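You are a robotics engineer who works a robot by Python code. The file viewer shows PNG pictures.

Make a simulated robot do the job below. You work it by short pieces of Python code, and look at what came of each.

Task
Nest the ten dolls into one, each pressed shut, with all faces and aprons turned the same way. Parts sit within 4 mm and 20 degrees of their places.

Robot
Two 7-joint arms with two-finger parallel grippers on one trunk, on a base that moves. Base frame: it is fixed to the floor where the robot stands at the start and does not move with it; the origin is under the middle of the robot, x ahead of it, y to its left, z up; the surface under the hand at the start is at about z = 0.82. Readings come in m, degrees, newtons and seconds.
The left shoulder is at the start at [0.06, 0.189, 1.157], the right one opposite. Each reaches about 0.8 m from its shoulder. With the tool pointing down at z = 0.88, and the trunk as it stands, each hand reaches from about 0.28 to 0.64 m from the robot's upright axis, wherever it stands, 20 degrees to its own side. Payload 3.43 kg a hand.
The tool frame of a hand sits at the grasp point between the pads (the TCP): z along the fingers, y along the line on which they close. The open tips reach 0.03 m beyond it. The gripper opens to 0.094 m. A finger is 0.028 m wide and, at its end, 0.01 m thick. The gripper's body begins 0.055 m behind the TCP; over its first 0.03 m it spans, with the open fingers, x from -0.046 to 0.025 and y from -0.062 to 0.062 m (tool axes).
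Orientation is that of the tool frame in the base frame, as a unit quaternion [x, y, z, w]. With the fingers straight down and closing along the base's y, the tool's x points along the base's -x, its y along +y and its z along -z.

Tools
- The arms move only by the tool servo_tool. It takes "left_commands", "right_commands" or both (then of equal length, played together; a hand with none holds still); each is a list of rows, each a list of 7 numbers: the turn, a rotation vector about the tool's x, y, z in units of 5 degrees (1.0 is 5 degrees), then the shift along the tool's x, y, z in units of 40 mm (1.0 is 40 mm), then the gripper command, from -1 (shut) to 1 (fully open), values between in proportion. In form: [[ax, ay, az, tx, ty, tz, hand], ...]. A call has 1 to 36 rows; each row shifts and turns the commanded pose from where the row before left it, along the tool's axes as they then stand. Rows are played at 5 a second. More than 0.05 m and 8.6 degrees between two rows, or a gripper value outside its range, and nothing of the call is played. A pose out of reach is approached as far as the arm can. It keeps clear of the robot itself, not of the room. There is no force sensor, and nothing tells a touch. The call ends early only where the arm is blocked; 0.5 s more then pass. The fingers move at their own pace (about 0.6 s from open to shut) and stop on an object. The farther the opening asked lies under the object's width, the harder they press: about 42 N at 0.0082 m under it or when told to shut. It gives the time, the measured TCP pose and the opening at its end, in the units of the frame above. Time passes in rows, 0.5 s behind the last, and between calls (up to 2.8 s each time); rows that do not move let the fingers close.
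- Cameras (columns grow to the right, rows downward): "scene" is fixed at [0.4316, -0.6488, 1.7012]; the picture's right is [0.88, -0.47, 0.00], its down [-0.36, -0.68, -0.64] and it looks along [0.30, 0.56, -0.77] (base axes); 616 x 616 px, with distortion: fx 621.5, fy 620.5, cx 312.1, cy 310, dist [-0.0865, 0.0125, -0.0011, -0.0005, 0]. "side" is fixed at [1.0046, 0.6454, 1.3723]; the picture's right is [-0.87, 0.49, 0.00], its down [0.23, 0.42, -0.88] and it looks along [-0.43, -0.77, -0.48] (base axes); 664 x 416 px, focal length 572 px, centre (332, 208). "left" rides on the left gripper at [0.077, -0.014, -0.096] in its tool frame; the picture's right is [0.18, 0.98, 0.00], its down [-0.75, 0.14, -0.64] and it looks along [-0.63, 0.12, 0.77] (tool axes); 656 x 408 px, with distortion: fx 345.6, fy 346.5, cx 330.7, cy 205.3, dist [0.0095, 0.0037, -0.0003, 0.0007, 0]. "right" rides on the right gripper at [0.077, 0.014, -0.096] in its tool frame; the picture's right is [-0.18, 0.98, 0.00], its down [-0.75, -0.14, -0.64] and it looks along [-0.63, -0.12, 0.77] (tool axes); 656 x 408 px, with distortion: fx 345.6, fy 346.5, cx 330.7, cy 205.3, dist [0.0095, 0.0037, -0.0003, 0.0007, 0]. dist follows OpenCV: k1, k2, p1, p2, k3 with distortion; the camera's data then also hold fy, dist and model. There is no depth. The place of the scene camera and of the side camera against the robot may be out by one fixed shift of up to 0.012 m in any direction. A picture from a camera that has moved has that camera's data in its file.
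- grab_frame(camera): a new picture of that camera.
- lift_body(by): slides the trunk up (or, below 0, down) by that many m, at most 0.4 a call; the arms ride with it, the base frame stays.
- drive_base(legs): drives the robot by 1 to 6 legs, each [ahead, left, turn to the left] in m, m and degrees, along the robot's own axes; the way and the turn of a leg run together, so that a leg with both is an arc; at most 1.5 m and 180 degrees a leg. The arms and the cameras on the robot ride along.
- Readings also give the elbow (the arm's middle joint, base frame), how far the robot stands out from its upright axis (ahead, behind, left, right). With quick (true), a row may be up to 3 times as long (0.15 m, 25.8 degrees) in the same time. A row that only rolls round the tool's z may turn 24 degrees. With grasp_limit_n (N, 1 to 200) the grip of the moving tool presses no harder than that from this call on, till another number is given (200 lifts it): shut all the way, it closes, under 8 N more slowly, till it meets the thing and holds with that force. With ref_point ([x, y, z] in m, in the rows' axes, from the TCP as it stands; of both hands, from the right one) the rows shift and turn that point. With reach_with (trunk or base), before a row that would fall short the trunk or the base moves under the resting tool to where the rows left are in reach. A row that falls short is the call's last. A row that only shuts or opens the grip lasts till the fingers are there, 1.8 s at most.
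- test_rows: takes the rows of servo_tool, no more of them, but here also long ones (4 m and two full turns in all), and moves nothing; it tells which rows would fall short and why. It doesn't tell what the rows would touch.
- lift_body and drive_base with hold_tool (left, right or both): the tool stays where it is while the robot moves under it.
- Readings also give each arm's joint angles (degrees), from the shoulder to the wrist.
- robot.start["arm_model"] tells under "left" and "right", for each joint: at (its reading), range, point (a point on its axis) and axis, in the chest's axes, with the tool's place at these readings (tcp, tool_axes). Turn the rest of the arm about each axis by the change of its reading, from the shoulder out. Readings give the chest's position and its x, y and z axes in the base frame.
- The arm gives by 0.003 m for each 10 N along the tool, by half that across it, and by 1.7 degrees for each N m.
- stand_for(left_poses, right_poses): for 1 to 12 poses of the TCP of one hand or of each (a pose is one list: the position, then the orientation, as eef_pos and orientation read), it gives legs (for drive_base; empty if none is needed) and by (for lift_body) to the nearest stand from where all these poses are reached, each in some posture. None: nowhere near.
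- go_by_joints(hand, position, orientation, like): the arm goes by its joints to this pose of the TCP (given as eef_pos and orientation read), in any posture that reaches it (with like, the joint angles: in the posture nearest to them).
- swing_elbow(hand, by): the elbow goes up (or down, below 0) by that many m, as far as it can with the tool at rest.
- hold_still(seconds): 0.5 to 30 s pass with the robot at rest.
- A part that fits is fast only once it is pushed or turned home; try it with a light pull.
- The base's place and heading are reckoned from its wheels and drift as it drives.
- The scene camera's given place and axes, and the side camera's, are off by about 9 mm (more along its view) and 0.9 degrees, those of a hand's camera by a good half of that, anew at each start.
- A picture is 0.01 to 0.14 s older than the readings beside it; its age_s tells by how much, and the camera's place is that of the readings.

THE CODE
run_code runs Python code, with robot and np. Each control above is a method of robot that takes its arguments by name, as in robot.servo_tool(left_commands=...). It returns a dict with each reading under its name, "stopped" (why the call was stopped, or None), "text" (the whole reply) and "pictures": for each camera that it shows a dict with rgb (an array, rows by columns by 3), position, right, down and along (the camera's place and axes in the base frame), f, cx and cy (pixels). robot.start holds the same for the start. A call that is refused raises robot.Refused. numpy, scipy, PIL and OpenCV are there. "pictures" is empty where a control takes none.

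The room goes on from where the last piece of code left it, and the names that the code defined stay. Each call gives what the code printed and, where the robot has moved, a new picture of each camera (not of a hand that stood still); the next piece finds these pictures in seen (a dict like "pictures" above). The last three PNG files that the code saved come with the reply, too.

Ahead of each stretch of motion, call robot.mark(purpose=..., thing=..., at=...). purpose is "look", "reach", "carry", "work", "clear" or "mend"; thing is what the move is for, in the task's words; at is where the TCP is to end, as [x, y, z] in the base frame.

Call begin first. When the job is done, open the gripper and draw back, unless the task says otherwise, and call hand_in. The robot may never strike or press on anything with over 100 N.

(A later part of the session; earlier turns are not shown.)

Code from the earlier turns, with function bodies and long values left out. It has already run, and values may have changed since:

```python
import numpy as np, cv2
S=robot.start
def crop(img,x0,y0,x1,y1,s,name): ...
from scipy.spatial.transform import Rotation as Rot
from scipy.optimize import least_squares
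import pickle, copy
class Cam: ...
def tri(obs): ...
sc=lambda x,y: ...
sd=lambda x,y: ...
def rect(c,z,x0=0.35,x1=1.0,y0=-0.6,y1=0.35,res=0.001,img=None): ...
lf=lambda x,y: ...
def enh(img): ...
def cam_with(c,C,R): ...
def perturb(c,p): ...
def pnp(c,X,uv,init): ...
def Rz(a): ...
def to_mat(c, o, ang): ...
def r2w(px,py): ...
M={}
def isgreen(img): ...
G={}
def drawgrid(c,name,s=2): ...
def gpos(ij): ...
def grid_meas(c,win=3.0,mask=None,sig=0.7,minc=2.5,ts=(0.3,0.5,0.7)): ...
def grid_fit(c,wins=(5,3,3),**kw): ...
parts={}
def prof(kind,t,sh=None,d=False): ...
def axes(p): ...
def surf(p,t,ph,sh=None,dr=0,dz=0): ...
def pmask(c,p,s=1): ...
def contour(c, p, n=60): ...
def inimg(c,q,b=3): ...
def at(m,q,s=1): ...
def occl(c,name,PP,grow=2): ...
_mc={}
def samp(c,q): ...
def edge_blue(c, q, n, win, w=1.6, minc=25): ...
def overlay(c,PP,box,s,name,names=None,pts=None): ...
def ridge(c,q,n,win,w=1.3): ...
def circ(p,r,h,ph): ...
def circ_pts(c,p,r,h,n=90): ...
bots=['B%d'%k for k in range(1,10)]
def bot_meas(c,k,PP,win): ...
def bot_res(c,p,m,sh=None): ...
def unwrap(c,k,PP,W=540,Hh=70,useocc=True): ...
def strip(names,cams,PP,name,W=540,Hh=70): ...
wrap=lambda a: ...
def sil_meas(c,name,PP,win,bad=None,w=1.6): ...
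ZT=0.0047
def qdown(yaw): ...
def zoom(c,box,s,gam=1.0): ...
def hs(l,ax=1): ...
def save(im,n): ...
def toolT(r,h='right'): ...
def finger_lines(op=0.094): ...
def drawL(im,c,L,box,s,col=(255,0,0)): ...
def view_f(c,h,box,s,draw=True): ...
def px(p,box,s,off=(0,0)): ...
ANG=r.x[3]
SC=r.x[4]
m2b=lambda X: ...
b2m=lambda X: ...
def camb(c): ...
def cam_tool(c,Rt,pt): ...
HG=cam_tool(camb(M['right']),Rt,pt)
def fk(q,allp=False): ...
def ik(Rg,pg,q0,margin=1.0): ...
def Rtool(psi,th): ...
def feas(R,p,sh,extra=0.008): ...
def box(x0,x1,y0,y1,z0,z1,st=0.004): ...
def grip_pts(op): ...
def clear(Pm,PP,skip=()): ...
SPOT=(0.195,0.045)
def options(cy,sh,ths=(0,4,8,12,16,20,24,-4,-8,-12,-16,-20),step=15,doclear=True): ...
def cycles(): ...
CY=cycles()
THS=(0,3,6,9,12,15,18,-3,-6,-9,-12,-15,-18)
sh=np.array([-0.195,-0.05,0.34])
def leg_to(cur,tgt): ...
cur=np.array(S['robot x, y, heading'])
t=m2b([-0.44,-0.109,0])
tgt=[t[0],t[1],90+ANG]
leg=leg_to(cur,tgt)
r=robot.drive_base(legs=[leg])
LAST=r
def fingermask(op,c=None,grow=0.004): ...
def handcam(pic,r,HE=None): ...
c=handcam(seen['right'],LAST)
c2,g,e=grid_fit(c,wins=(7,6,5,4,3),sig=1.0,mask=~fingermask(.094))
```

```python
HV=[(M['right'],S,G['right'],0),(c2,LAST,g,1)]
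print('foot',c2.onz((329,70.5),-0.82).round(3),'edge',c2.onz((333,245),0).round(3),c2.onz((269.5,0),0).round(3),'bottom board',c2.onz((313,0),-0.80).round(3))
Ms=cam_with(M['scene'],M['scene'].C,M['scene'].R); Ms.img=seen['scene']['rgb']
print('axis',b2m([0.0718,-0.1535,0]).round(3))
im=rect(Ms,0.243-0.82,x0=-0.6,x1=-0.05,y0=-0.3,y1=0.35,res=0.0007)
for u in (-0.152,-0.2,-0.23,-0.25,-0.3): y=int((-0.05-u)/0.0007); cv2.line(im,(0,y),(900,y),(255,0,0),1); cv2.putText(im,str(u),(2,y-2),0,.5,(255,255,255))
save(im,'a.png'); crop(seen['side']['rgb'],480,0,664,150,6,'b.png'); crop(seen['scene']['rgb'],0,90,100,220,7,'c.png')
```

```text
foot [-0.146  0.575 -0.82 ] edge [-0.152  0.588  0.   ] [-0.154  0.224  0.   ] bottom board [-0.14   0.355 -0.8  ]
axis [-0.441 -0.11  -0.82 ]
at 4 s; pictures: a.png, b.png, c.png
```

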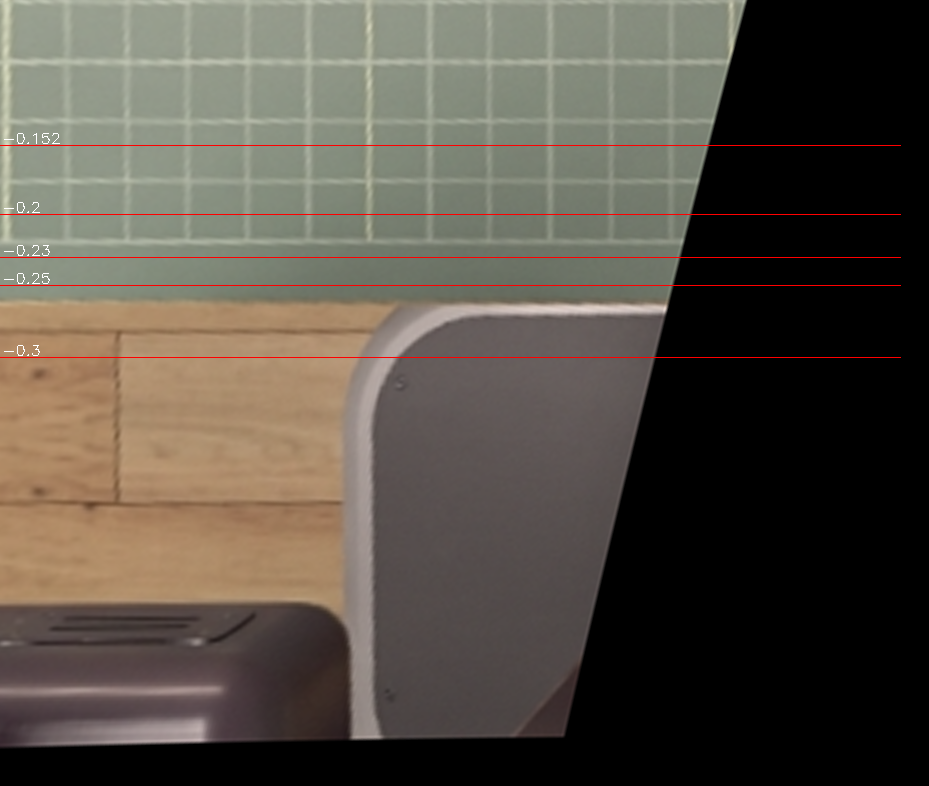

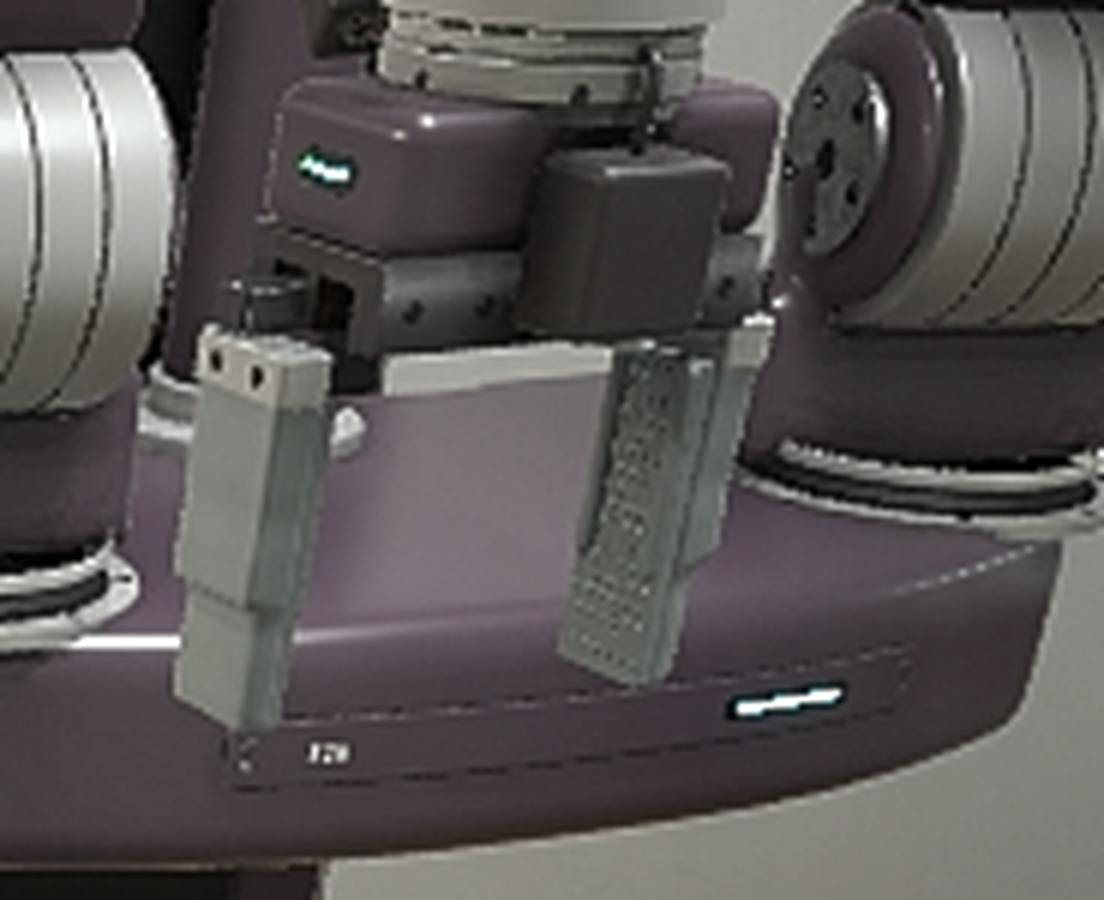

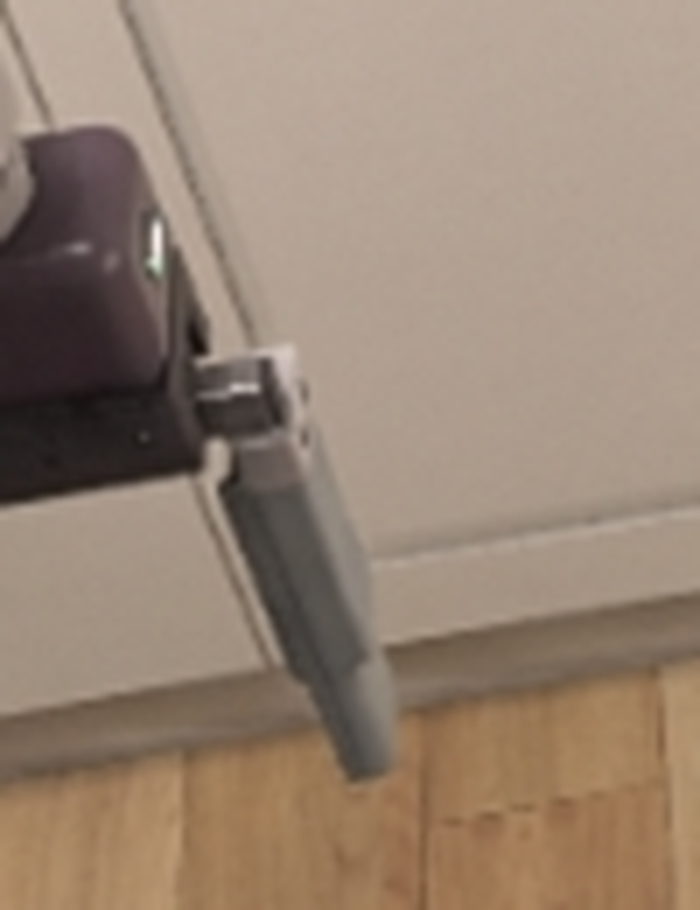

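```python
from scipy.interpolate import PchipInterpolator
gval=lambda op:float(np.clip(op/0.047-1,-1,1))
LOG=[]
def pose_b(tip,psi,th):
    R=Rz(ANG)@Rtool(psi,th); return R,m2b(tip)-0.03*R[:,2]
def path(way,vmax=0.04,wmax=7.5,nmin=2,ease=True):
    # way: rows of (u,v,z of the fingertips, psi, tilt, opening); a smooth curve through them
    W=np.array(way,float); d=np.maximum(np.linalg.norm(np.diff(W[:,:3],axis=0),axis=1)/vmax,np.hypot(np.diff(W[:,3]),np.diff(W[:,4]))/wmax)+0.6
    s=np.r_[0,np.cumsum(d)]; f=PchipInterpolator(s,W); ss=np.linspace(0,s[-1],600); Q=f(ss)
    c=np.r_[0,np.cumsum(np.maximum(np.linalg.norm(np.diff(Q[:,:3],axis=0),axis=1)/vmax,np.hypot(np.diff(Q[:,3]),np.diff(Q[:,4]))/wmax)+1e-6)]
    n=max(nmin,int(np.ceil(c[-1]+(2 if ease else 0))))
    w=np.ones(n)
    if ease and n>=4: w[[0,-1]]=0.33; w[[1,-2]]=0.7
    return f(np.interp(np.cumsum(w)/w.sum()*c[-1],c,ss))
def rows_from(R,p,Q,grips=None):
    rows=[]
    for i,q in enumerate(Q):
        R2,p2=pose_b(q[:3],q[3],q[4])
        rows.append(list(np.degrees(Rot.from_matrix(R.T@R2).as_rotvec())/5)+list(R.T@(p2-p)/0.04)+[gval(q[5])]); R,p=R2,p2
    return [[float(v) for v in r] for r in rows],(R,p)
def state_of(R,p,op,near=0):
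    Rm=Rz(ANG).T@R; psi=np.degrees(np.arctan2(Rm[1,0],Rm[0,0])); psi=near+wrap(psi-near)
    return np.r_[b2m(p+0.03*R[:,2]),psi,-np.degrees(np.arcsin(Rm[2,0])),op]
def mark(purpose,thing,st): robot.mark(purpose=purpose,thing=thing,at=[float(v) for v in pose_b(st[:3],st[3],st[4])[1]])
np.set_printoptions(suppress=True,precision=4,linewidth=160)
cur=np.array(LAST['robot x, y, heading'])
r=robot.drive_base(legs=[[0.001,-0.059,-0.6]]); print(r['text']); LAST=r
st=state_of(*toolT(r),0.094,-90); print(st)
goal=[0.3692,-0.1678,0.062,-220,6,0.033]
Q=path([st,[0.13,0.13,0.24,-150,0,0.07],[0.33,-0.15,0.135,-212,5,0.04],goal])
rows,end=rows_from(*toolT(r),Q); print(len(rows))
print(min(clear(grip_pts(q[5])@Rtool(q[3],q[4]).T+q[:3]-0.03*Rtool(q[3],q[4])[:,2],parts) for q in Q))
t=robot.test_rows(right_commands=rows); print(t['text'])
```

```text
time: 5.4
left_eef_pos: [0.107, 0.2477, 1.0911]
left_orientation: [-0.63, 0.777, -0.001, 0.0]
left_opening: 0.0941
left_joint angles: [-14.0, 9.4, 14.3, 106.6, 0.0, 49.8, 14.0]
left_elbow: [0.0079, 0.0408, 1.4436]
right_eef_pos: [0.4196, 0.1261, 1.14]
right_orientation: [-0.63, 0.777, 0.0, 0.0]
right_opening: 0.094
right_joint angles: [7.7, -0.1, 4.3, 120.7, 0.0, 55.1, -7.7]
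right_elbow: [0.3392, -0.1006, 1.472]
trunk travel left (down, up): [-0.729, 0.261]
robot x, y, heading: [0.1265, -0.1661, 78.3]
stands out: [0.45, 0.256, 0.268, 0.289]
chest position: [0.127, -0.1637, 1.156]
chest axes: [[0.2066, 0.9784, -0.001], [-0.9784, 0.2066, 0.0], [0.0002, 0.0009, 1.0]]
[ -0.1586   0.2376   0.2922 -89.8011  -0.       0.094 ]
22
(np.float64(0.022194995241806875), 'T6')
every row is in reach
at 5 s; pictures: scene, right, left, side
```

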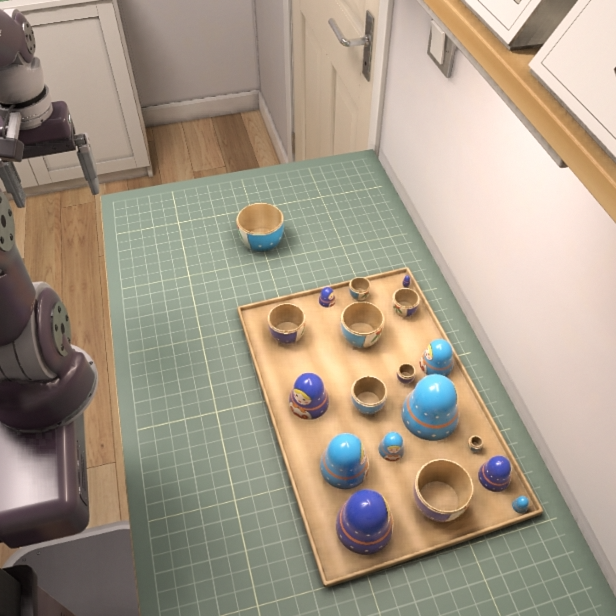

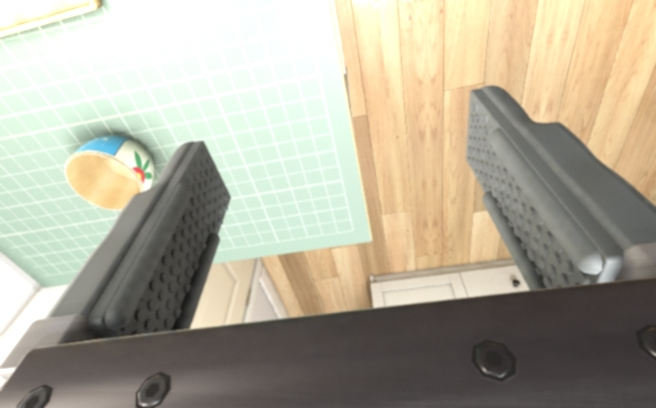

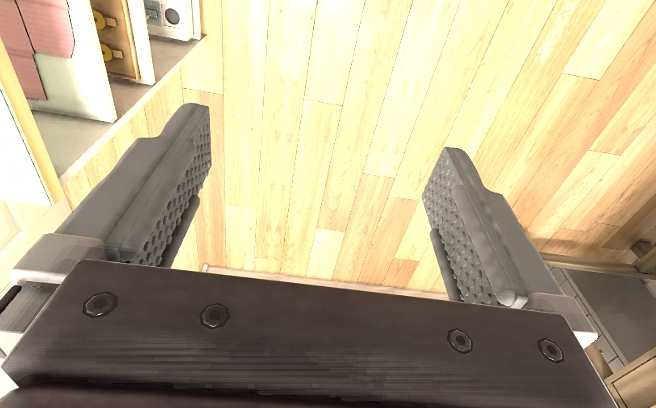

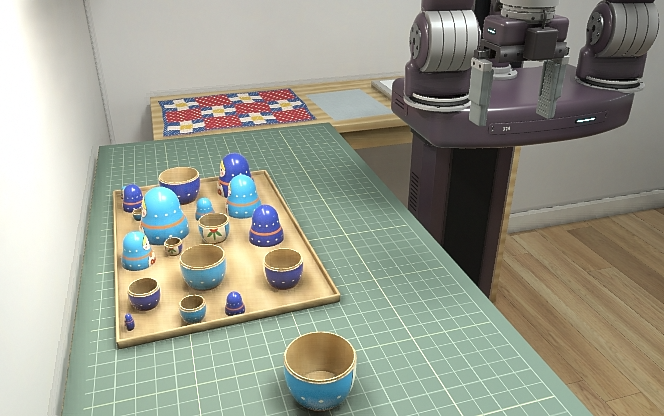

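```python
def tool_from_cam(c,HE=None):
    HE=HE or HG; Rm=c.R.T@HE.R; return Rm,c.C-Rm@HE.C/SC
def read_m(r):
    Rt,pt=toolT(r); return Rz(ANG).T@Rt,b2m(pt)
def st_m(Rm,pm,op,near=0):
    psi=np.degrees(np.arctan2(Rm[1,0],Rm[0,0])); return np.r_[pm+0.03*Rm[:,2],near+wrap(psi-near),-np.degrees(np.arcsin(Rm[2,0])),op]
c=handcam(seen['right'],LAST); c2,g,e=grid_fit(c,wins=(7,6,5,4,3),sig=1.0,mask=~fingermask(.094)); HV.append((c2,LAST,g,2))
print(e,len(g[0]),(c2.C-c.C).round(4),np.degrees(Rot.from_matrix(c2.R.T@c.R).as_rotvec()).round(2))
Rm,pm=tool_from_cam(c2); st=st_m(Rm,pm,.094,-90); print(st)
def m2pose(Rm,pm): return Rz(ANG)@Rm,m2b(pm)
def minclear(Q,PP,skip=(),sub=3):
    Q=np.array(Q); QQ=np.stack([np.interp(np.linspace(0,len(Q)-1,(len(Q)-1)*sub+1),np.arange(len(Q)),Q[:,i]) for i in range(6)],1)
    return min(clear(grip_pts(q[5])@Rtool(q[3],q[4]).T+q[:3]-0.03*Rtool(q[3],q[4])[:,2],PP,skip) for q in QQ)
Q=path([st,[0.13,0.13,0.24,-150,0,0.07],[0.33,-0.15,0.135,-212,5,0.04],goal])
rows,end=rows_from(*m2pose(Rm,pm),Q)
mark('reach','smallest doll bottom',goal)
r=robot.servo_tool(right_commands=rows); print(r['text']); LAST=r; CMD=np.array(goal,float); LOG.append((rows,r))
print(st_m(*read_m(r),r['right_opening'],-220), r['pictures'].keys())
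```

```text
0.0515928927435166 747 [ 0.0024 -0.0013 -0.0017] [-0.07  0.2  -0.21]
[ -0.1564   0.2361   0.2905 -90.0146  -0.0695   0.094 ]
time: 11.0
left_eef_pos: [0.1091, 0.2477, 1.0913]
left_orientation: [-0.63, 0.777, 0.0, 0.0]
left_opening: 0.0941
left_joint angles: [-13.8, 9.4, 14.3, 106.6, 0.1, 49.8, 13.7]
left_elbow: [0.0079, 0.0408, 1.4436]
right_eef_pos: [0.85, -0.3743, 0.9128]
right_orientation: [0.438, 0.897, -0.022, 0.048]
right_opening: 0.0332
right_joint angles: [100.7, 67.9, 2.1, 53.5, -3.6, 51.2, 31.7]
right_elbow: [0.6091, -0.2653, 1.241]
right joints allow a turn about the tool's z of: [140.0, -200.0]
trunk travel left (down, up): [-0.729, 0.261]
robot x, y, heading: [0.1264, -0.1661, 78.3]
stands out: [0.448, 0.256, 0.266, 0.796]
chest position: [0.1289, -0.1658, 1.1563]
chest axes: [[0.2065, 0.9784, 0.0], [-0.9784, 0.2065, 0.0018], [0.0018, -0.0004, 1.0]]
[   0.3708   -0.164     0.0648 -219.932     6.0539    0.0332] dict_keys([])
at 11 s; pictures: scene, right, side
```

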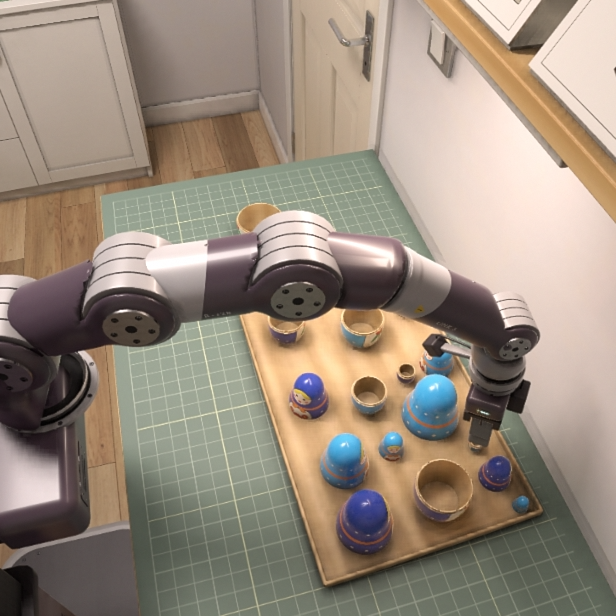

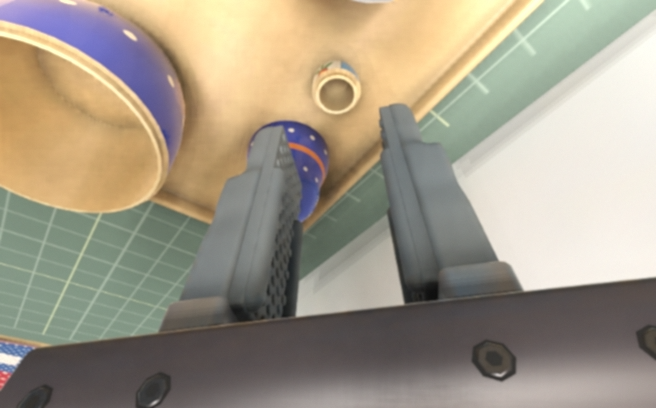

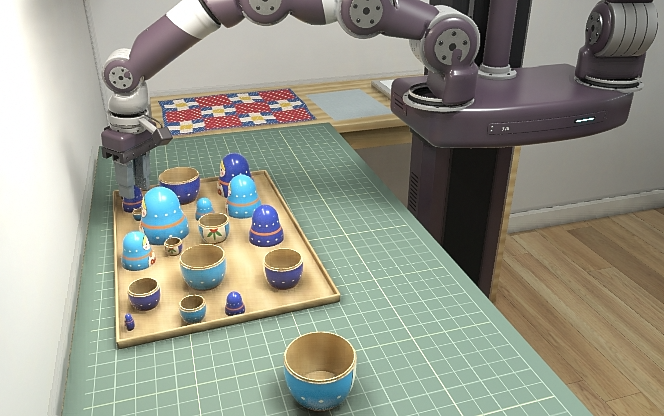

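```python
def cam_from_tool(pic,Rm,pm,HE=None):
    HE=HE or HG; return cam_with(Cam(pic),pm+Rm@HE.C/SC,HE.R@Rm.T)
def tool_of(st): R=Rtool(st[3],st[4]); return R,np.array(st[:3])-0.03*R[:,2]
def fixed(k,pic=None):
    c=copy.copy(M[k]); c.img=(pic or seen[k])['rgb']; return c
c=cam_from_tool(seen['right'],*tool_of(CMD))
c2,g,e=grid_fit(c,wins=(5,4,3),sig=1.0,mask=~fingermask(.033)); print(e,len(g[0]),(c2.C-c.C),np.degrees(Rot.from_matrix(c2.R.T@c.R).as_rotvec()).round(2))
print(st_m(*tool_from_cam(c2),0,-220))
im=overlay(c2,parts,(0,0,656,408),2,None,['B9','B2','T6','T1']); drawL(im,HG,finger_lines(.0332),np.array([0,0]),2,(0,0,255)); save(im,'a.png')
def boxL(x0,x1,y0,y1,z0,z1):
    P=np.array([[x,y,z] for x in(x0,x1) for y in(y0,y1) for z in(z0,z1)]); return np.array([(P[a],P[b]) for a in range(8) for b in range(a) if bin(a^b).count('1')==1])
def gview(k,Rm,pm,op,box,s,extra=True):
    c=fixed(k); im=zoom(c,box,s,.8); L=finger_lines(op)
    if extra: L=np.vstack([L,boxL(-.046,.025,-.05,.05,-.13,-.055),boxL(.025,.105,-.014,.04,-.13,-.068)])
    drawL(im,c,L@Rm.T+pm,np.array(box),s); return im
Rm,pm=tool_from_cam(c2)
save(hs([gview('scene',Rm,pm,.0332,(410,315,540,465),6),gview('side',Rm,pm,.0332,(90,90,190,230),6)]),'b.png')
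save(zoom(c2,(290,40,390,130),10),'c.png')
```

```text
0.025057546785088324 219 [-0.0004 -0.0017  0.0012] [ 0.18 -0.15 -0.22]
[   0.3689   -0.1693    0.0631 -220.2438    5.9939    0.    ]
at 11 s; pictures: a.png, b.png, c.png
```

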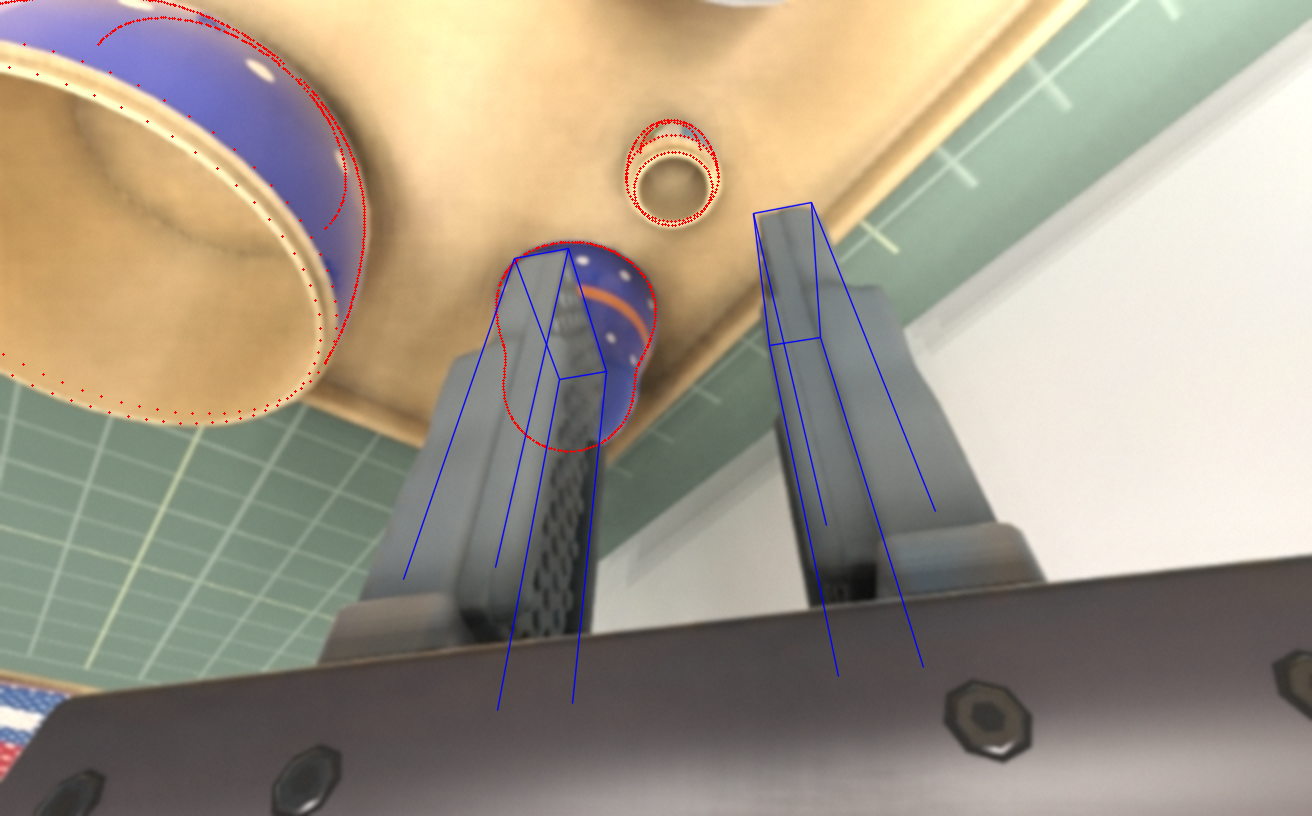

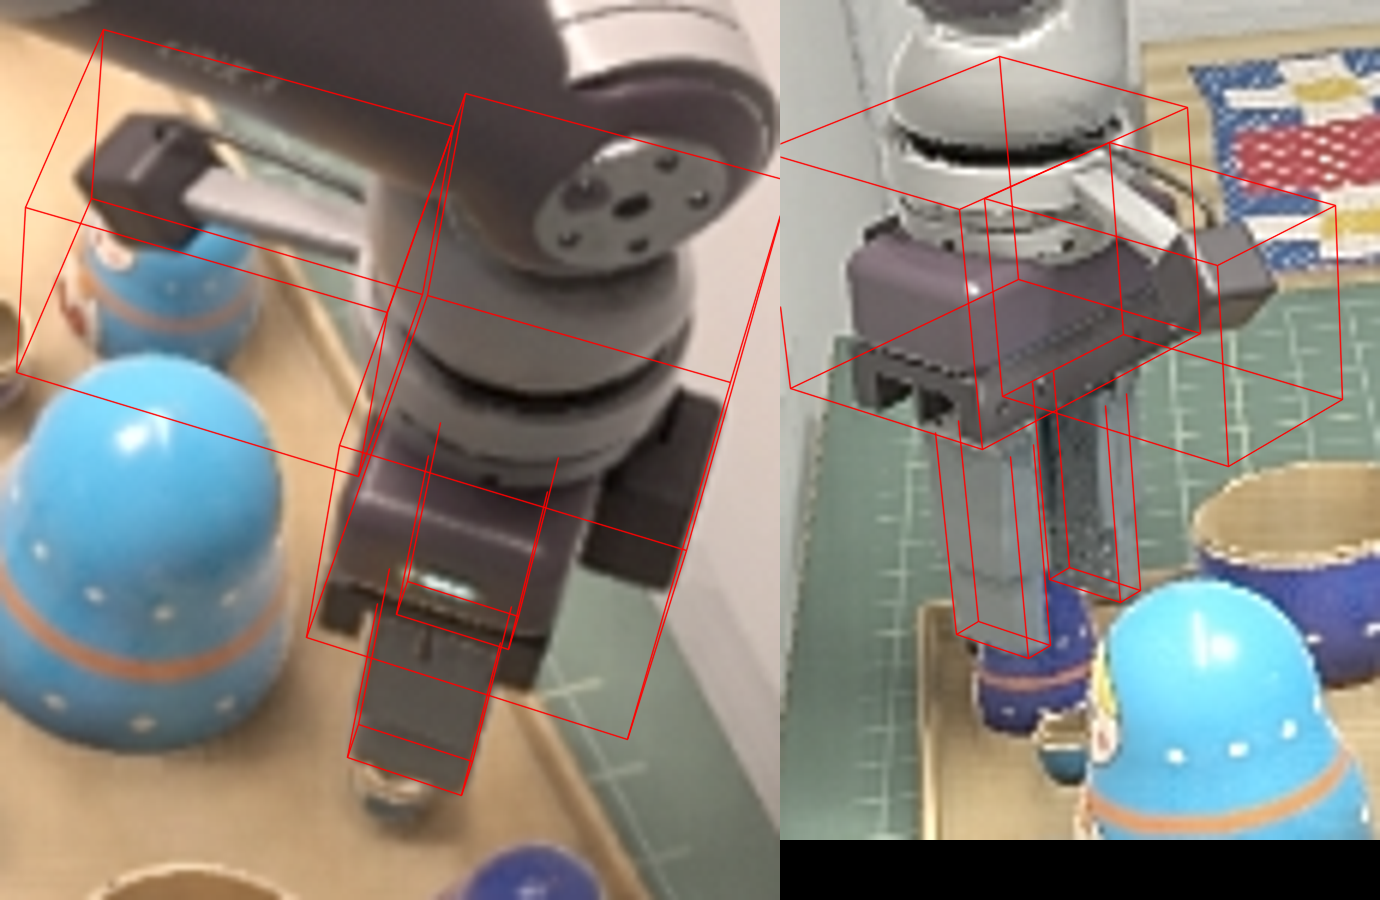

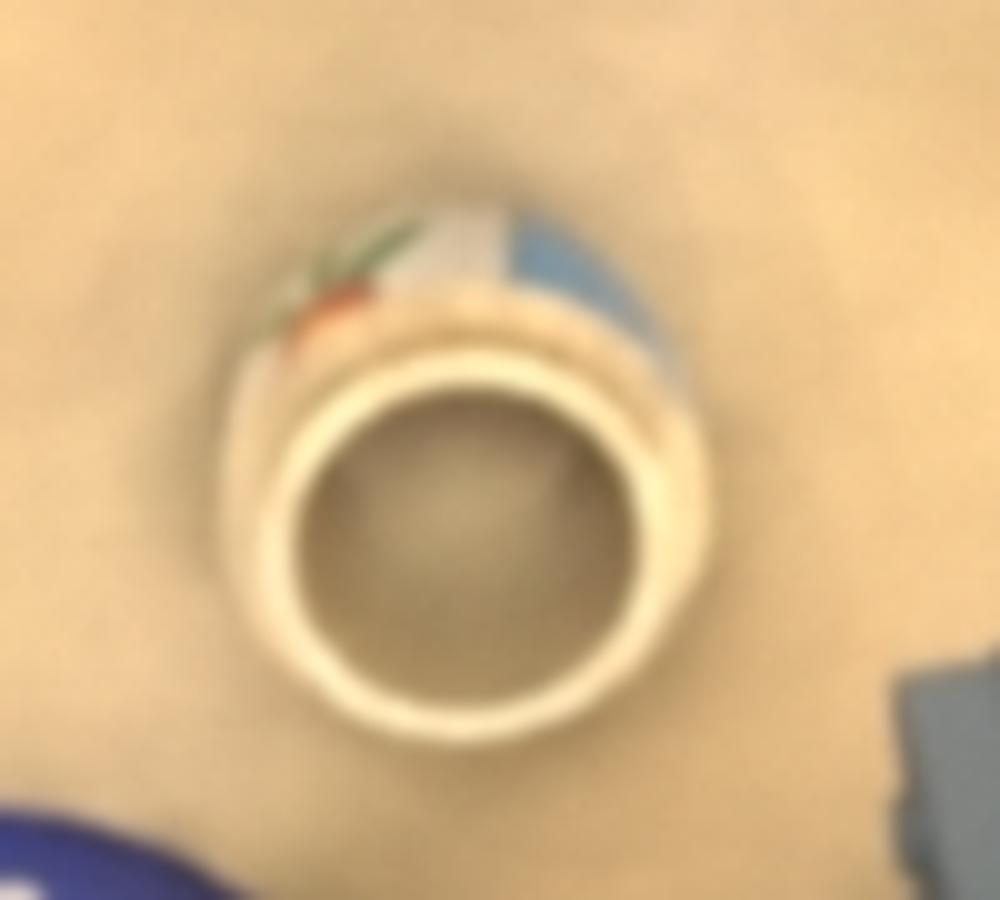

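```python
BODY=np.vstack([box(-.025,.025,-.05,.05,-.13,-.055,.008),box(-.046,-.025,-.02,.02,-.10,-.055,.008),box(.025,.06,0,.03,-.125,-.095,.008),box(.06,.1,-.003,.032,-.125,-.083,.008)])
def grip_pts(op):
    f=np.vstack([box(-.014,.014,op/2,op/2+.011,.01,.03),box(-.015,.015,op/2,op/2+.016,-.06,.01,.006)])
    return np.vstack([f,f*[1,-1,1],BODY])
def edge_lum(c,q,n,win,w=1.5,minc=10):
    s=np.arange(-win-w,win+w+.01,0.1); tg=np.stack([-n[:,1],n[:,0]],1)
    I=sum(samp(c,(q+a*tg)[:,None]+n[:,None]*s[None,:,None]).mean(2) for a in(-1,0,1))/3
    k=int(round(w/0.1)); g=I[:,2*k:]-I[:,:-2*k]; j=g.argmax(1); ar=np.arange(len(q)); pk=g[ar,j]
    ww=np.clip(g-0.7*pk[:,None],0,None); off=(ww*s[k:-k]).sum(1)/np.maximum(ww.sum(1),1e-9)
    return off,(pk>minc)&(j>0)&(j<g.shape[1]-1)
RI=0.0029
def feats(c,k,PP,win,bad):
    # list of (function of part -> 3D points, measured pixels, normals, weight)
    p=PP[k]; out=[]; d=(np.array([p['x'],p['y'],p['z']+p['H']/2])-c.C); z=d@c.R[2]
    if z<0.05 or np.linalg.norm(c.R[:2]@d)>1.3*z+p['R']: return out
    hand=c.fx<400
    if p['kind']=='B':
        oc=occl(c,k,PP)|bad; npt=int(np.clip(p['R']*c.fx/z*3,24,160))
        if hand:
            ph,q,n,rel=circ_pts(c,p,p['R']-RI,p['H']+p['hl'],npt); off,ok=edge_lum(c,q,n,win); ok&=inimg(c,q,6)&~at(oc,q)
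            if p.get('inner') is not None: ok&=~at(cv2.dilate(pmask(c,p['inner']),np.ones((9,9),np.uint8)),q).astype(bool)
            out.append((lambda p,ph=ph[ok]:circ(p,p['R']-RI+p.get('dri',0),p['H']+p['hl'],ph),(q+n*off[:,None])[ok],n[ok],1.0))
        else:
            ph,q,n,rel=circ_pts(c,p,p['rl'],p['H']+p['hl'],npt); off,ok=ridge(c,q,n,min(win,1.2)); ok&=inimg(c,q)&~at(oc,q)
            out.append((lambda p,ph=ph[ok]:circ(p,p['rl'],p['H']+p['hl'],ph),(q+n*off[:,None])[ok],n[ok],1.0))
        ph,q,n,rel=circ_pts(c,p,p['R'],p['H'],npt); off,ok=edge_blue(c,q,-n,win,w=2.0 if hand else 1.0); ok&=inimg(c,q,6)&~at(oc,q)&(rel>0.5)&(np.abs(wrap(np.degrees(ph)-p['yaw']))>55)
        out.append((lambda p,ph=ph[ok]:circ(p,p['R'],p['H'],ph),(q-n*off[:,None])[ok],n[ok],0.7))
    else:
        T,PH,q,n=sil_meas(c,k,PP,win,bad,w=2.5 if hand else 1.6)
        out.append((lambda p,T=T,PH=PH:surf(p,T,PH),q,n,0.5))
    return [o for o in out if len(o[1])]
def fres(c,p,F): return np.concatenate([w*np.sum((c.proj(fn(p))-q)*n,1) for fn,q,n,w in F]+[[]])
def locate(st,PP,held=None,skip=(),pic=None,wins=(5,3,2),verbose=True,sp=0.002,sr=0.3):
    c0=cam_from_tool(pic or seen['right'],*tool_of(st)); c=c0; bad=fingermask(st[5])
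    if held is not None: bad=bad|held
    for win in wins:
        I,q,n=grid_meas(c,win,mask=~bad,sig=1.0); X=gpos(I) if len(I) else np.zeros((0,3))
        F={k:feats(c,k,PP,win,bad) for k in PP if k not in skip}; F={k:v for k,v in F.items() if v}
        FX=[(fn(PP[k]),qq,nn,w*0.5) for k,v in F.items() for fn,qq,nn,w in v]+([(X,q,n,1.0)] if len(I) else [])
        XX=np.vstack([a[0] for a in FX]);QQ=np.vstack([a[1] for a in FX]);NN=np.vstack([a[2] for a in FX]);WW=np.concatenate([np.full(len(a[0]),a[3]) for a in FX])
        def f(p):
            e=WW*np.sum((perturb(c0,p).proj(XX)-QQ)*NN,1); e=np.sign(e)*np.sqrt(2*.04*(np.sqrt(1+e*e/.04)-1))
            return np.r_[e,p[:3]/sp*.5,np.degrees(p[3:])/sr*.5]
        r=least_squares(f,np.zeros(6),x_scale=1e-3); c=perturb(c0,r.x)
    Rm,pm=tool_from_cam(c); s2=st_m(Rm,pm,st[5],st[3])
    if verbose: print('grid',len(I),{k:(sum(len(a[1]) for a in v),round(float(np.median(np.abs(fres(c,PP[k],v)))),2)) for k,v in F.items()},'\n tip',s2,'off cmd mm',((s2-st)[:3]*1e3).round(2),'roll',round(float(np.degrees(np.arcsin(Rm[2,1]))),2))
    return c,Rm,pm,s2
def refine(cams,k,PP,keys=('x','y'),wins=(4,2.5,2),bads=None,verbose=True):
    PP=dict(PP); p0=dict(PP[k])
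    for win in wins:
        Fs=[(c,feats(c,k,PP,win if c.fx<400 else min(win,1.5),b)) for c,b in zip(cams,bads)]
        mk=lambda x:dict(PP[k],**{a:PP[k].get(a,0)+v for a,v in zip(keys,x)})
        r=least_squares(lambda x:np.concatenate([fres(c,mk(x),F) for c,F in Fs]+[x/np.array([.1 if a in('ax','ay') else .01 for a in keys])]),np.zeros(len(keys)),loss='soft_l1',f_scale=.25,x_scale=1e-3); PP[k]=mk(r.x)
    if verbose: print(k,'n',len(r.fun),'res',round(float(np.median(np.abs(r.fun))),2),{a:round(float(PP[k][a]-p0.get(a,0))*1e3,2) for a in keys})
    return PP[k],(np.vstack([a[1] for a in Fs[0][1]]) if Fs[0][1] else None)
c,Rm,pm,st=locate(CMD,parts,skip=('B9',))
p,pts=refine([c],'B9',parts,('x','y','dri'),bads=[fingermask(.033)])
p2,pts2=refine([c],'B2',parts,('x','y','dri'),bads=[fingermask(.033)])
parts['B9'].update(x=p['x'],y=p['y'])
overlay(c,parts,(290,40,390,130),10,'a.png',['B9'],pts)
strip(['B9','T6','B2'],[c],parts,'b.png',1080,120)
```

```text
grid 219 {'T6': (36, 0.34), 'B2': (133, 0.26)} 
 tip [   0.3687   -0.1695    0.063  -220.227     6.0648    0.033 ] off cmd mm [-0.53 -1.67  0.96] roll 0.26
B9 n 71 res 0.03 {'x': -0.09, 'y': -0.1, 'dri': 0.12}
B2 n 136 res 0.29 {'x': -0.16, 'y': -0.15, 'dri': 0.21}
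at 11 s; pictures: a.png, b.png
```

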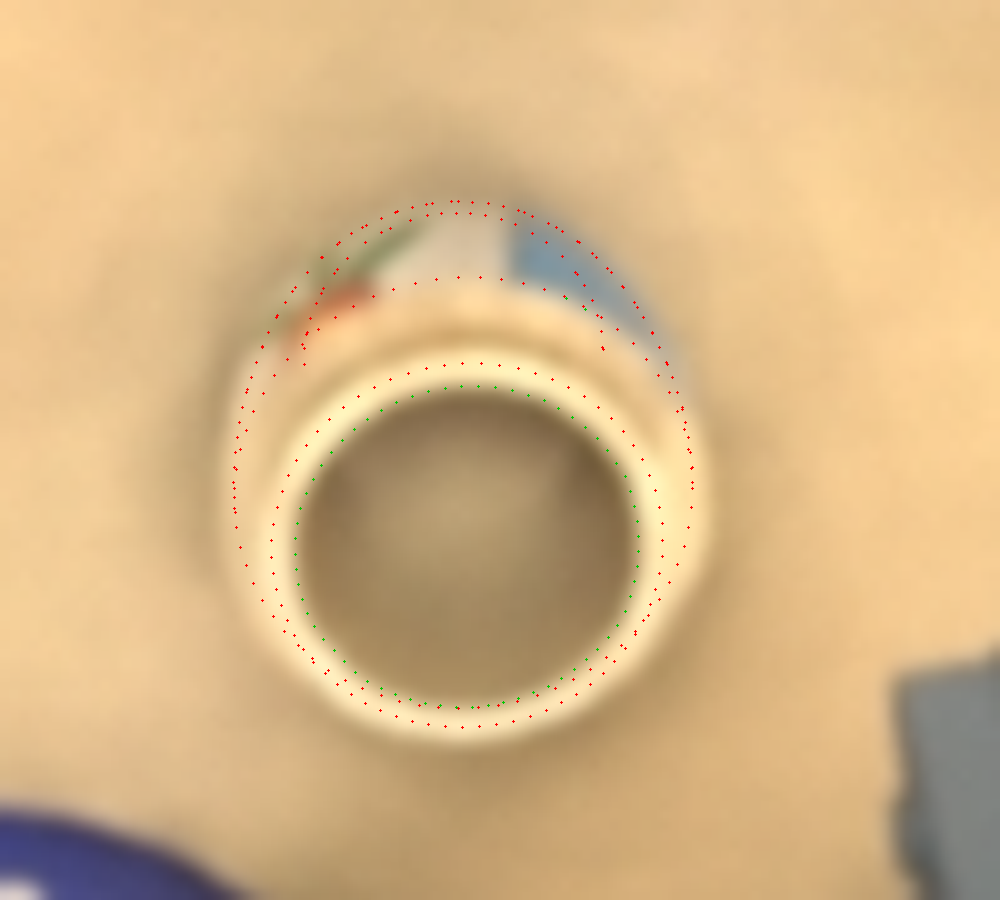

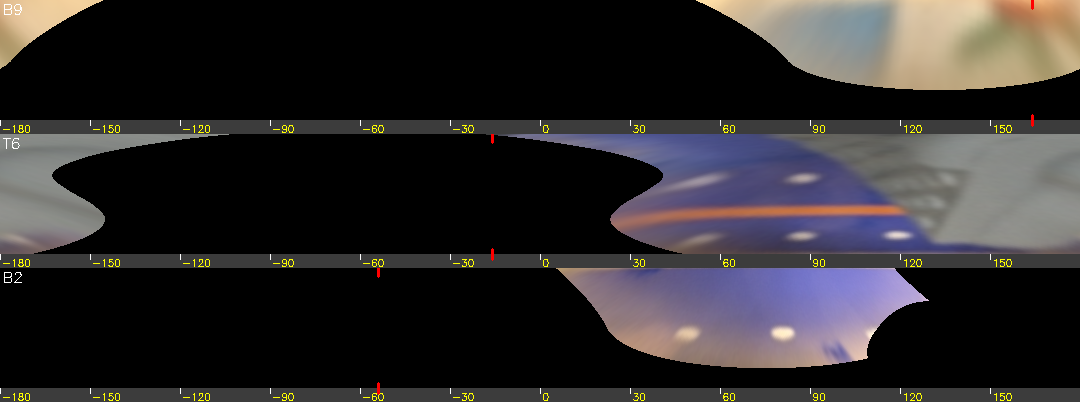

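```python
def go(Rm,pm,Q,purpose,thing,limit=None,test=True):
    global LAST,CMD
    rows,_=rows_from(*m2pose(Rm,pm),Q)
    assert len(rows)<=36,len(rows)
    if test:
        t=robot.test_rows(right_commands=rows)['text']
        if 'every row is in reach' not in t: print(t); raise RuntimeError('reach')
    mark(purpose,thing,Q[-1]); kw={} if limit is None else dict(grasp_limit_n=limit)
    r=robot.servo_tool(right_commands=rows,**kw); LAST=r; CMD=np.array(Q[-1],float); CMD[5]=r['right_opening']; LOG.append((rows,r,np.array(Q)))
    s=st_m(*read_m(r),r['right_opening'],CMD[3])
    print('t',r['time'],'rows',len(rows),'stopped',r['stopped'],'open',r['right_opening'],'read-cmd mm',((s-CMD)[:3]*1e3).round(1),(s-CMD)[3:5].round(2),'q',r['right_joint angles'],'chest z',r['chest position'][2])
    return r
def withop(q,op): q=np.array(q,float); q[5]=op; return q
p=parts['B9']; g=np.array([p['x'],p['y'],ZT+0.0065,-220,6,0.031])
Q=path([st,g+[0,0,.025,0,0,0],g],vmax=0.016)
print(minclear(Q,parts,('B9',)),len(Q))
Q=np.vstack([Q,[g],[withop(g,0)]])
r=go(Rm,pm,Q,'reach','smallest doll bottom',limit=10)
```

```text
(np.float64(0.007164072004034298), 'T6') 6
t 13.9 rows 8 stopped None open 0.02 read-cmd mm [1.5 3.8 4.6] [0.25 0.05] q [100.4, 74.2, 2.8, 49.5, -4.3, 48.3, 32.2] chest z 1.1563
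at 14 s; pictures: scene, right, side
```

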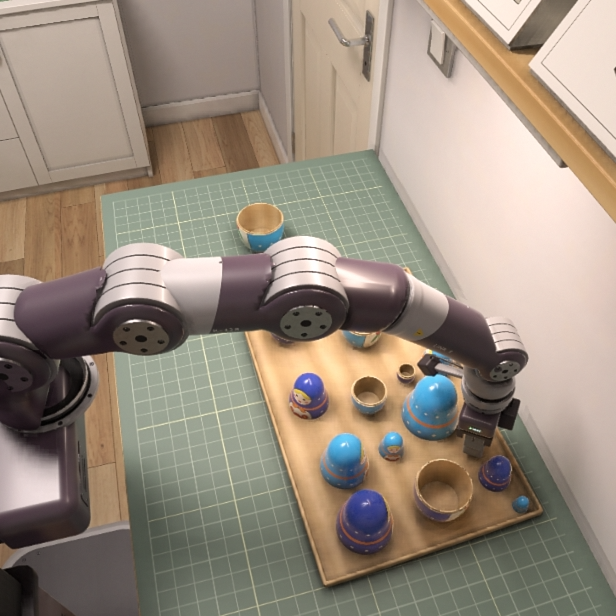

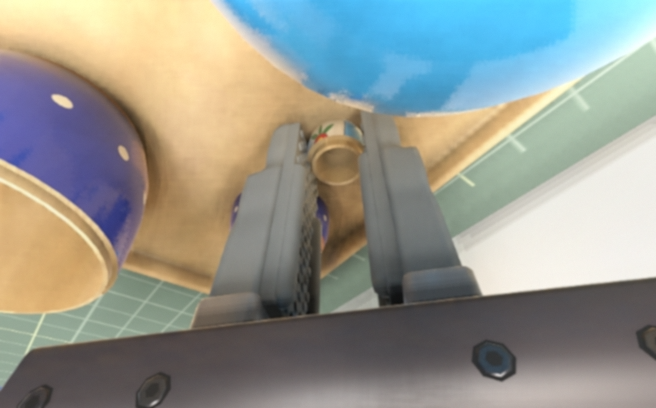

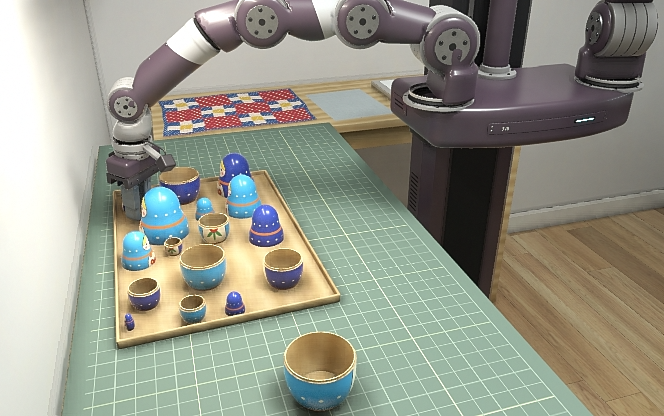

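```python
def others(*ks): return {k:v for k,v in parts.items() if k not in ks}
c,Rm,pm,st=locate(CMD,parts,skip=('B9','T6'))
p,pts=refine([c],'B9',parts,('x','y','dri'),bads=[fingermask(.02,grow=0.001)])
pt_=Rm.T@(np.array([p['x'],p['y'],p['z']+p['H']])-pm); print('in tool',pt_*1e3)
overlay(c,dict(parts,B9=p),(0,0,656,330),2,'a.png',['B9','T1','B2','T6'],pts)
overlay(c,dict(parts,B9=p),(290,100,390,200),10,'b.png',['B9'],pts)
```

```text
grid 56 {'B2': (9, 2.45)} 
 tip [   0.3696   -0.1698    0.0121 -220.0902    6.5532    0.02  ] off cmd mm [ 0.55 -1.9   0.86] roll -0.25
B9 n 69 res 0.09 {'x': -0.46, 'y': -0.53, 'dri': 0.04}
in tool [ 0.8647  0.374  23.0311]
at 14 s; pictures: a.png, b.png
```

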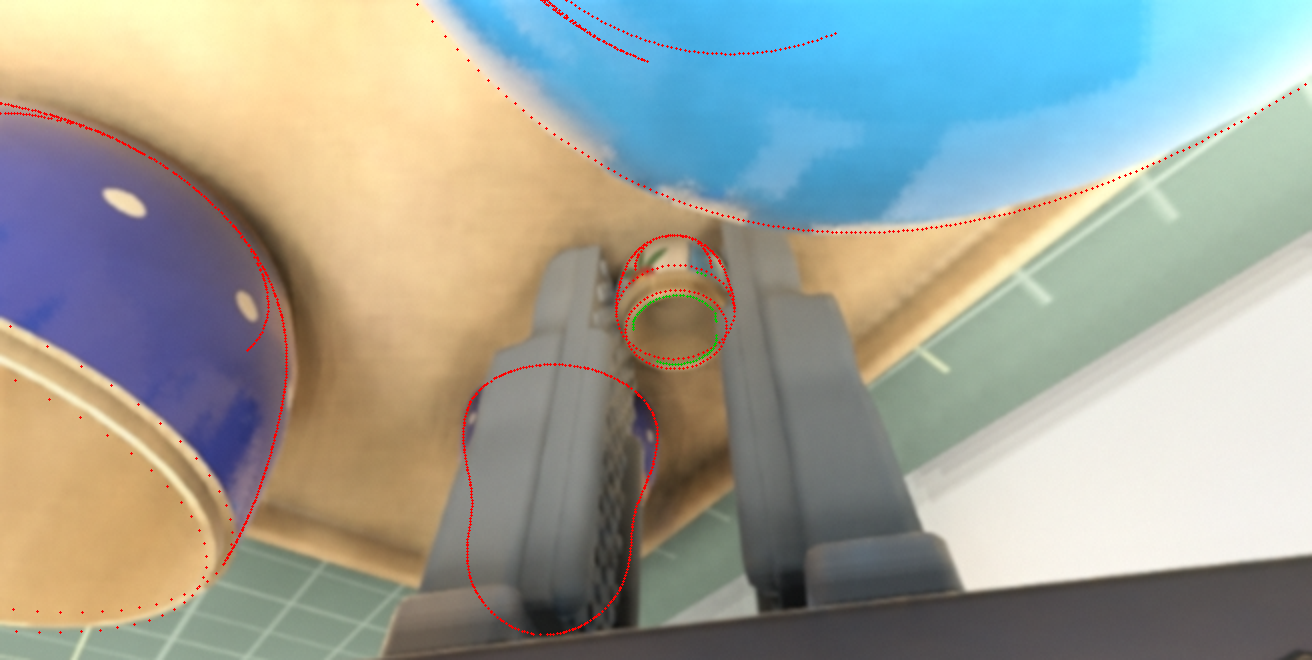

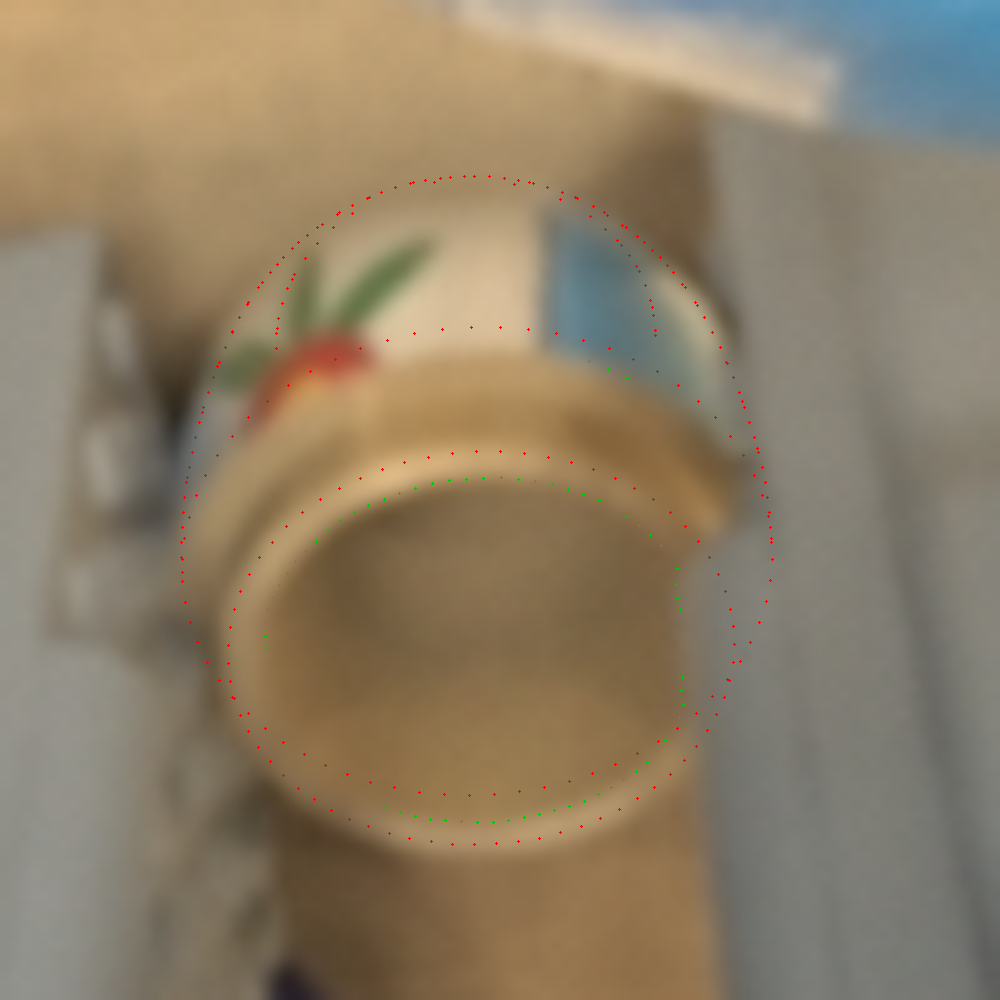

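```python
PICS=[]
def keep(tag,c,st): PICS.append((tag,c,np.array(st),copy.deepcopy(parts),{k:seen[k] for k in ('scene','side')},LAST))
keep('B9 grasp',c,st)
st=CMD+[0,-0.0008,0.0006,0,0,0]; Rm,pm=tool_of(st)
g=np.array([SPOT[0],SPOT[1],st[2]-0.0003,-302,6,0])
Q=path([withop(st,0),withop(st,0)+[0,0,.04,0,0,0],[0.345,-0.14,0.125,-228,6,0],[0.25,-0.02,0.125,-275,6,0],g+[0,0,.06,0,0,0],g+[0,0,.012,0,0,0]],vmax=0.035)
Q=np.vstack([Q,[g+[0,0,.005,0,0,0],g+[0,0,.001,0,0,0],g]])
Qc=Q.copy(); Qc[:,5]=0.02; print(minclear(Qc,parts,('B9',)),len(Q))
r=go(Rm,pm,Q,'carry','smallest doll bottom')
```

```text
(np.float64(0.01193350330606352), 'T6') 21
t 18.4 rows 21 stopped None open 0.02 read-cmd mm [1.9 4.8 3.7] [0.48 0.22] q [73.8, 45.6, 21.4, 87.9, -8.3, 30.0, 145.2] chest z 1.1572
at 18 s; pictures: scene, right, side
```

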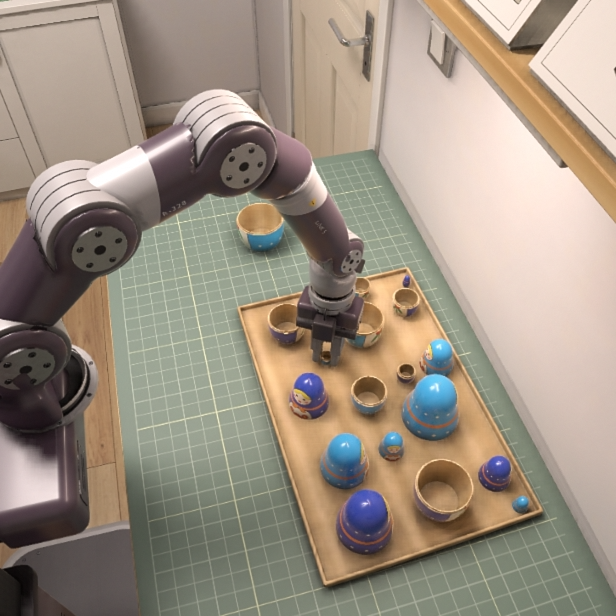

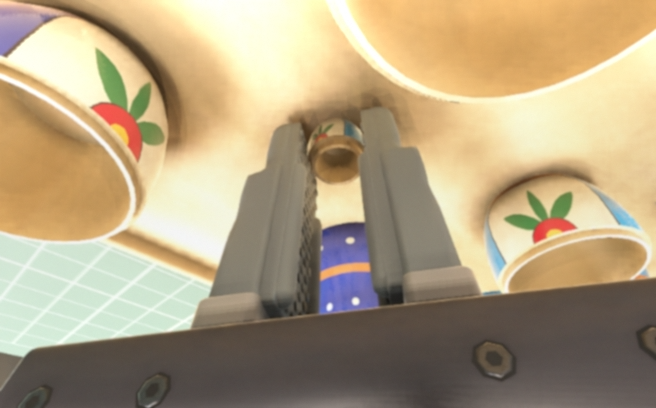

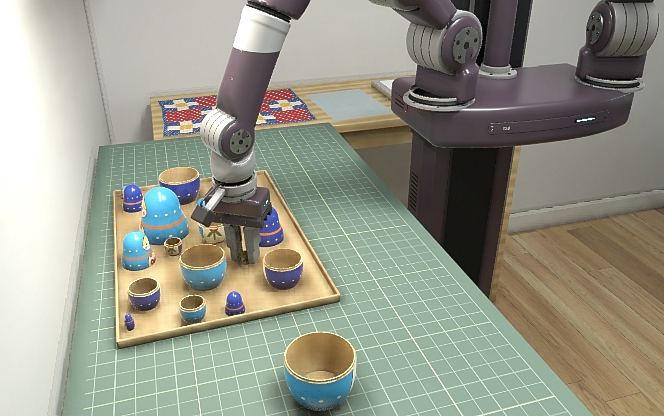

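```python
def occl(c,name,PP,grow=2):
    p=PP[name]; d=np.hypot(p['x']-c.C[0],p['y']-c.C[1]); m=np.zeros(c.img.shape[:2],np.uint8)
    key=tuple(c.C.round(4))+tuple(c.R[2].round(3))
    for k,o in PP.items():
        if k!=name and np.hypot(o['x']-c.C[0],o['y']-c.C[1])<d:
            v=np.array([o['x'],o['y'],o['z']+o['H']/2])-c.C
            if v@c.R[2]<0.02 or np.linalg.norm(c.R[:2]@v)>1.3*(v@c.R[2])+o['H']: continue
            kk=(key,k,round(o['x'],4),round(o['y'],4),round(o['z'],4),round(o['R'],4))
            if kk not in _mc: _mc[kk]=pmask(c,o)
            m|=_mc[kk]
    if len(_mc)>400: _mc.clear()
    return cv2.dilate(m,np.ones((2*grow+1,2*grow+1),np.uint8))>0
for k in bots: parts[k]['hl']=0.004
parts['B9'].update(x=SPOT[0],y=SPOT[1],yaw=82.5)
c,Rm,pm,st=locate(CMD,parts,skip=('B9',),wins=(8,5,3,2))
overlay(c,parts,(0,0,656,330),2,'a.png',['B9','B3','B4','B5','T4'])
save(hs([gview('scene',Rm,pm,.02,(295,310,365,380),10,False),gview('side',Rm,pm,.02,(210,210,280,280),10,False)]),'b.png')
```

```text
grid 106 {'T4': (24, 0.81), 'B3': (38, 0.77), 'B4': (81, 0.14), 'B5': (92, 0.38)} 
 tip [   0.1949    0.0461    0.0135 -301.5767    6.3634    0.02  ] off cmd mm [-0.14  1.1   2.04] roll 0.0
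at 18 s; pictures: a.png, b.png
```

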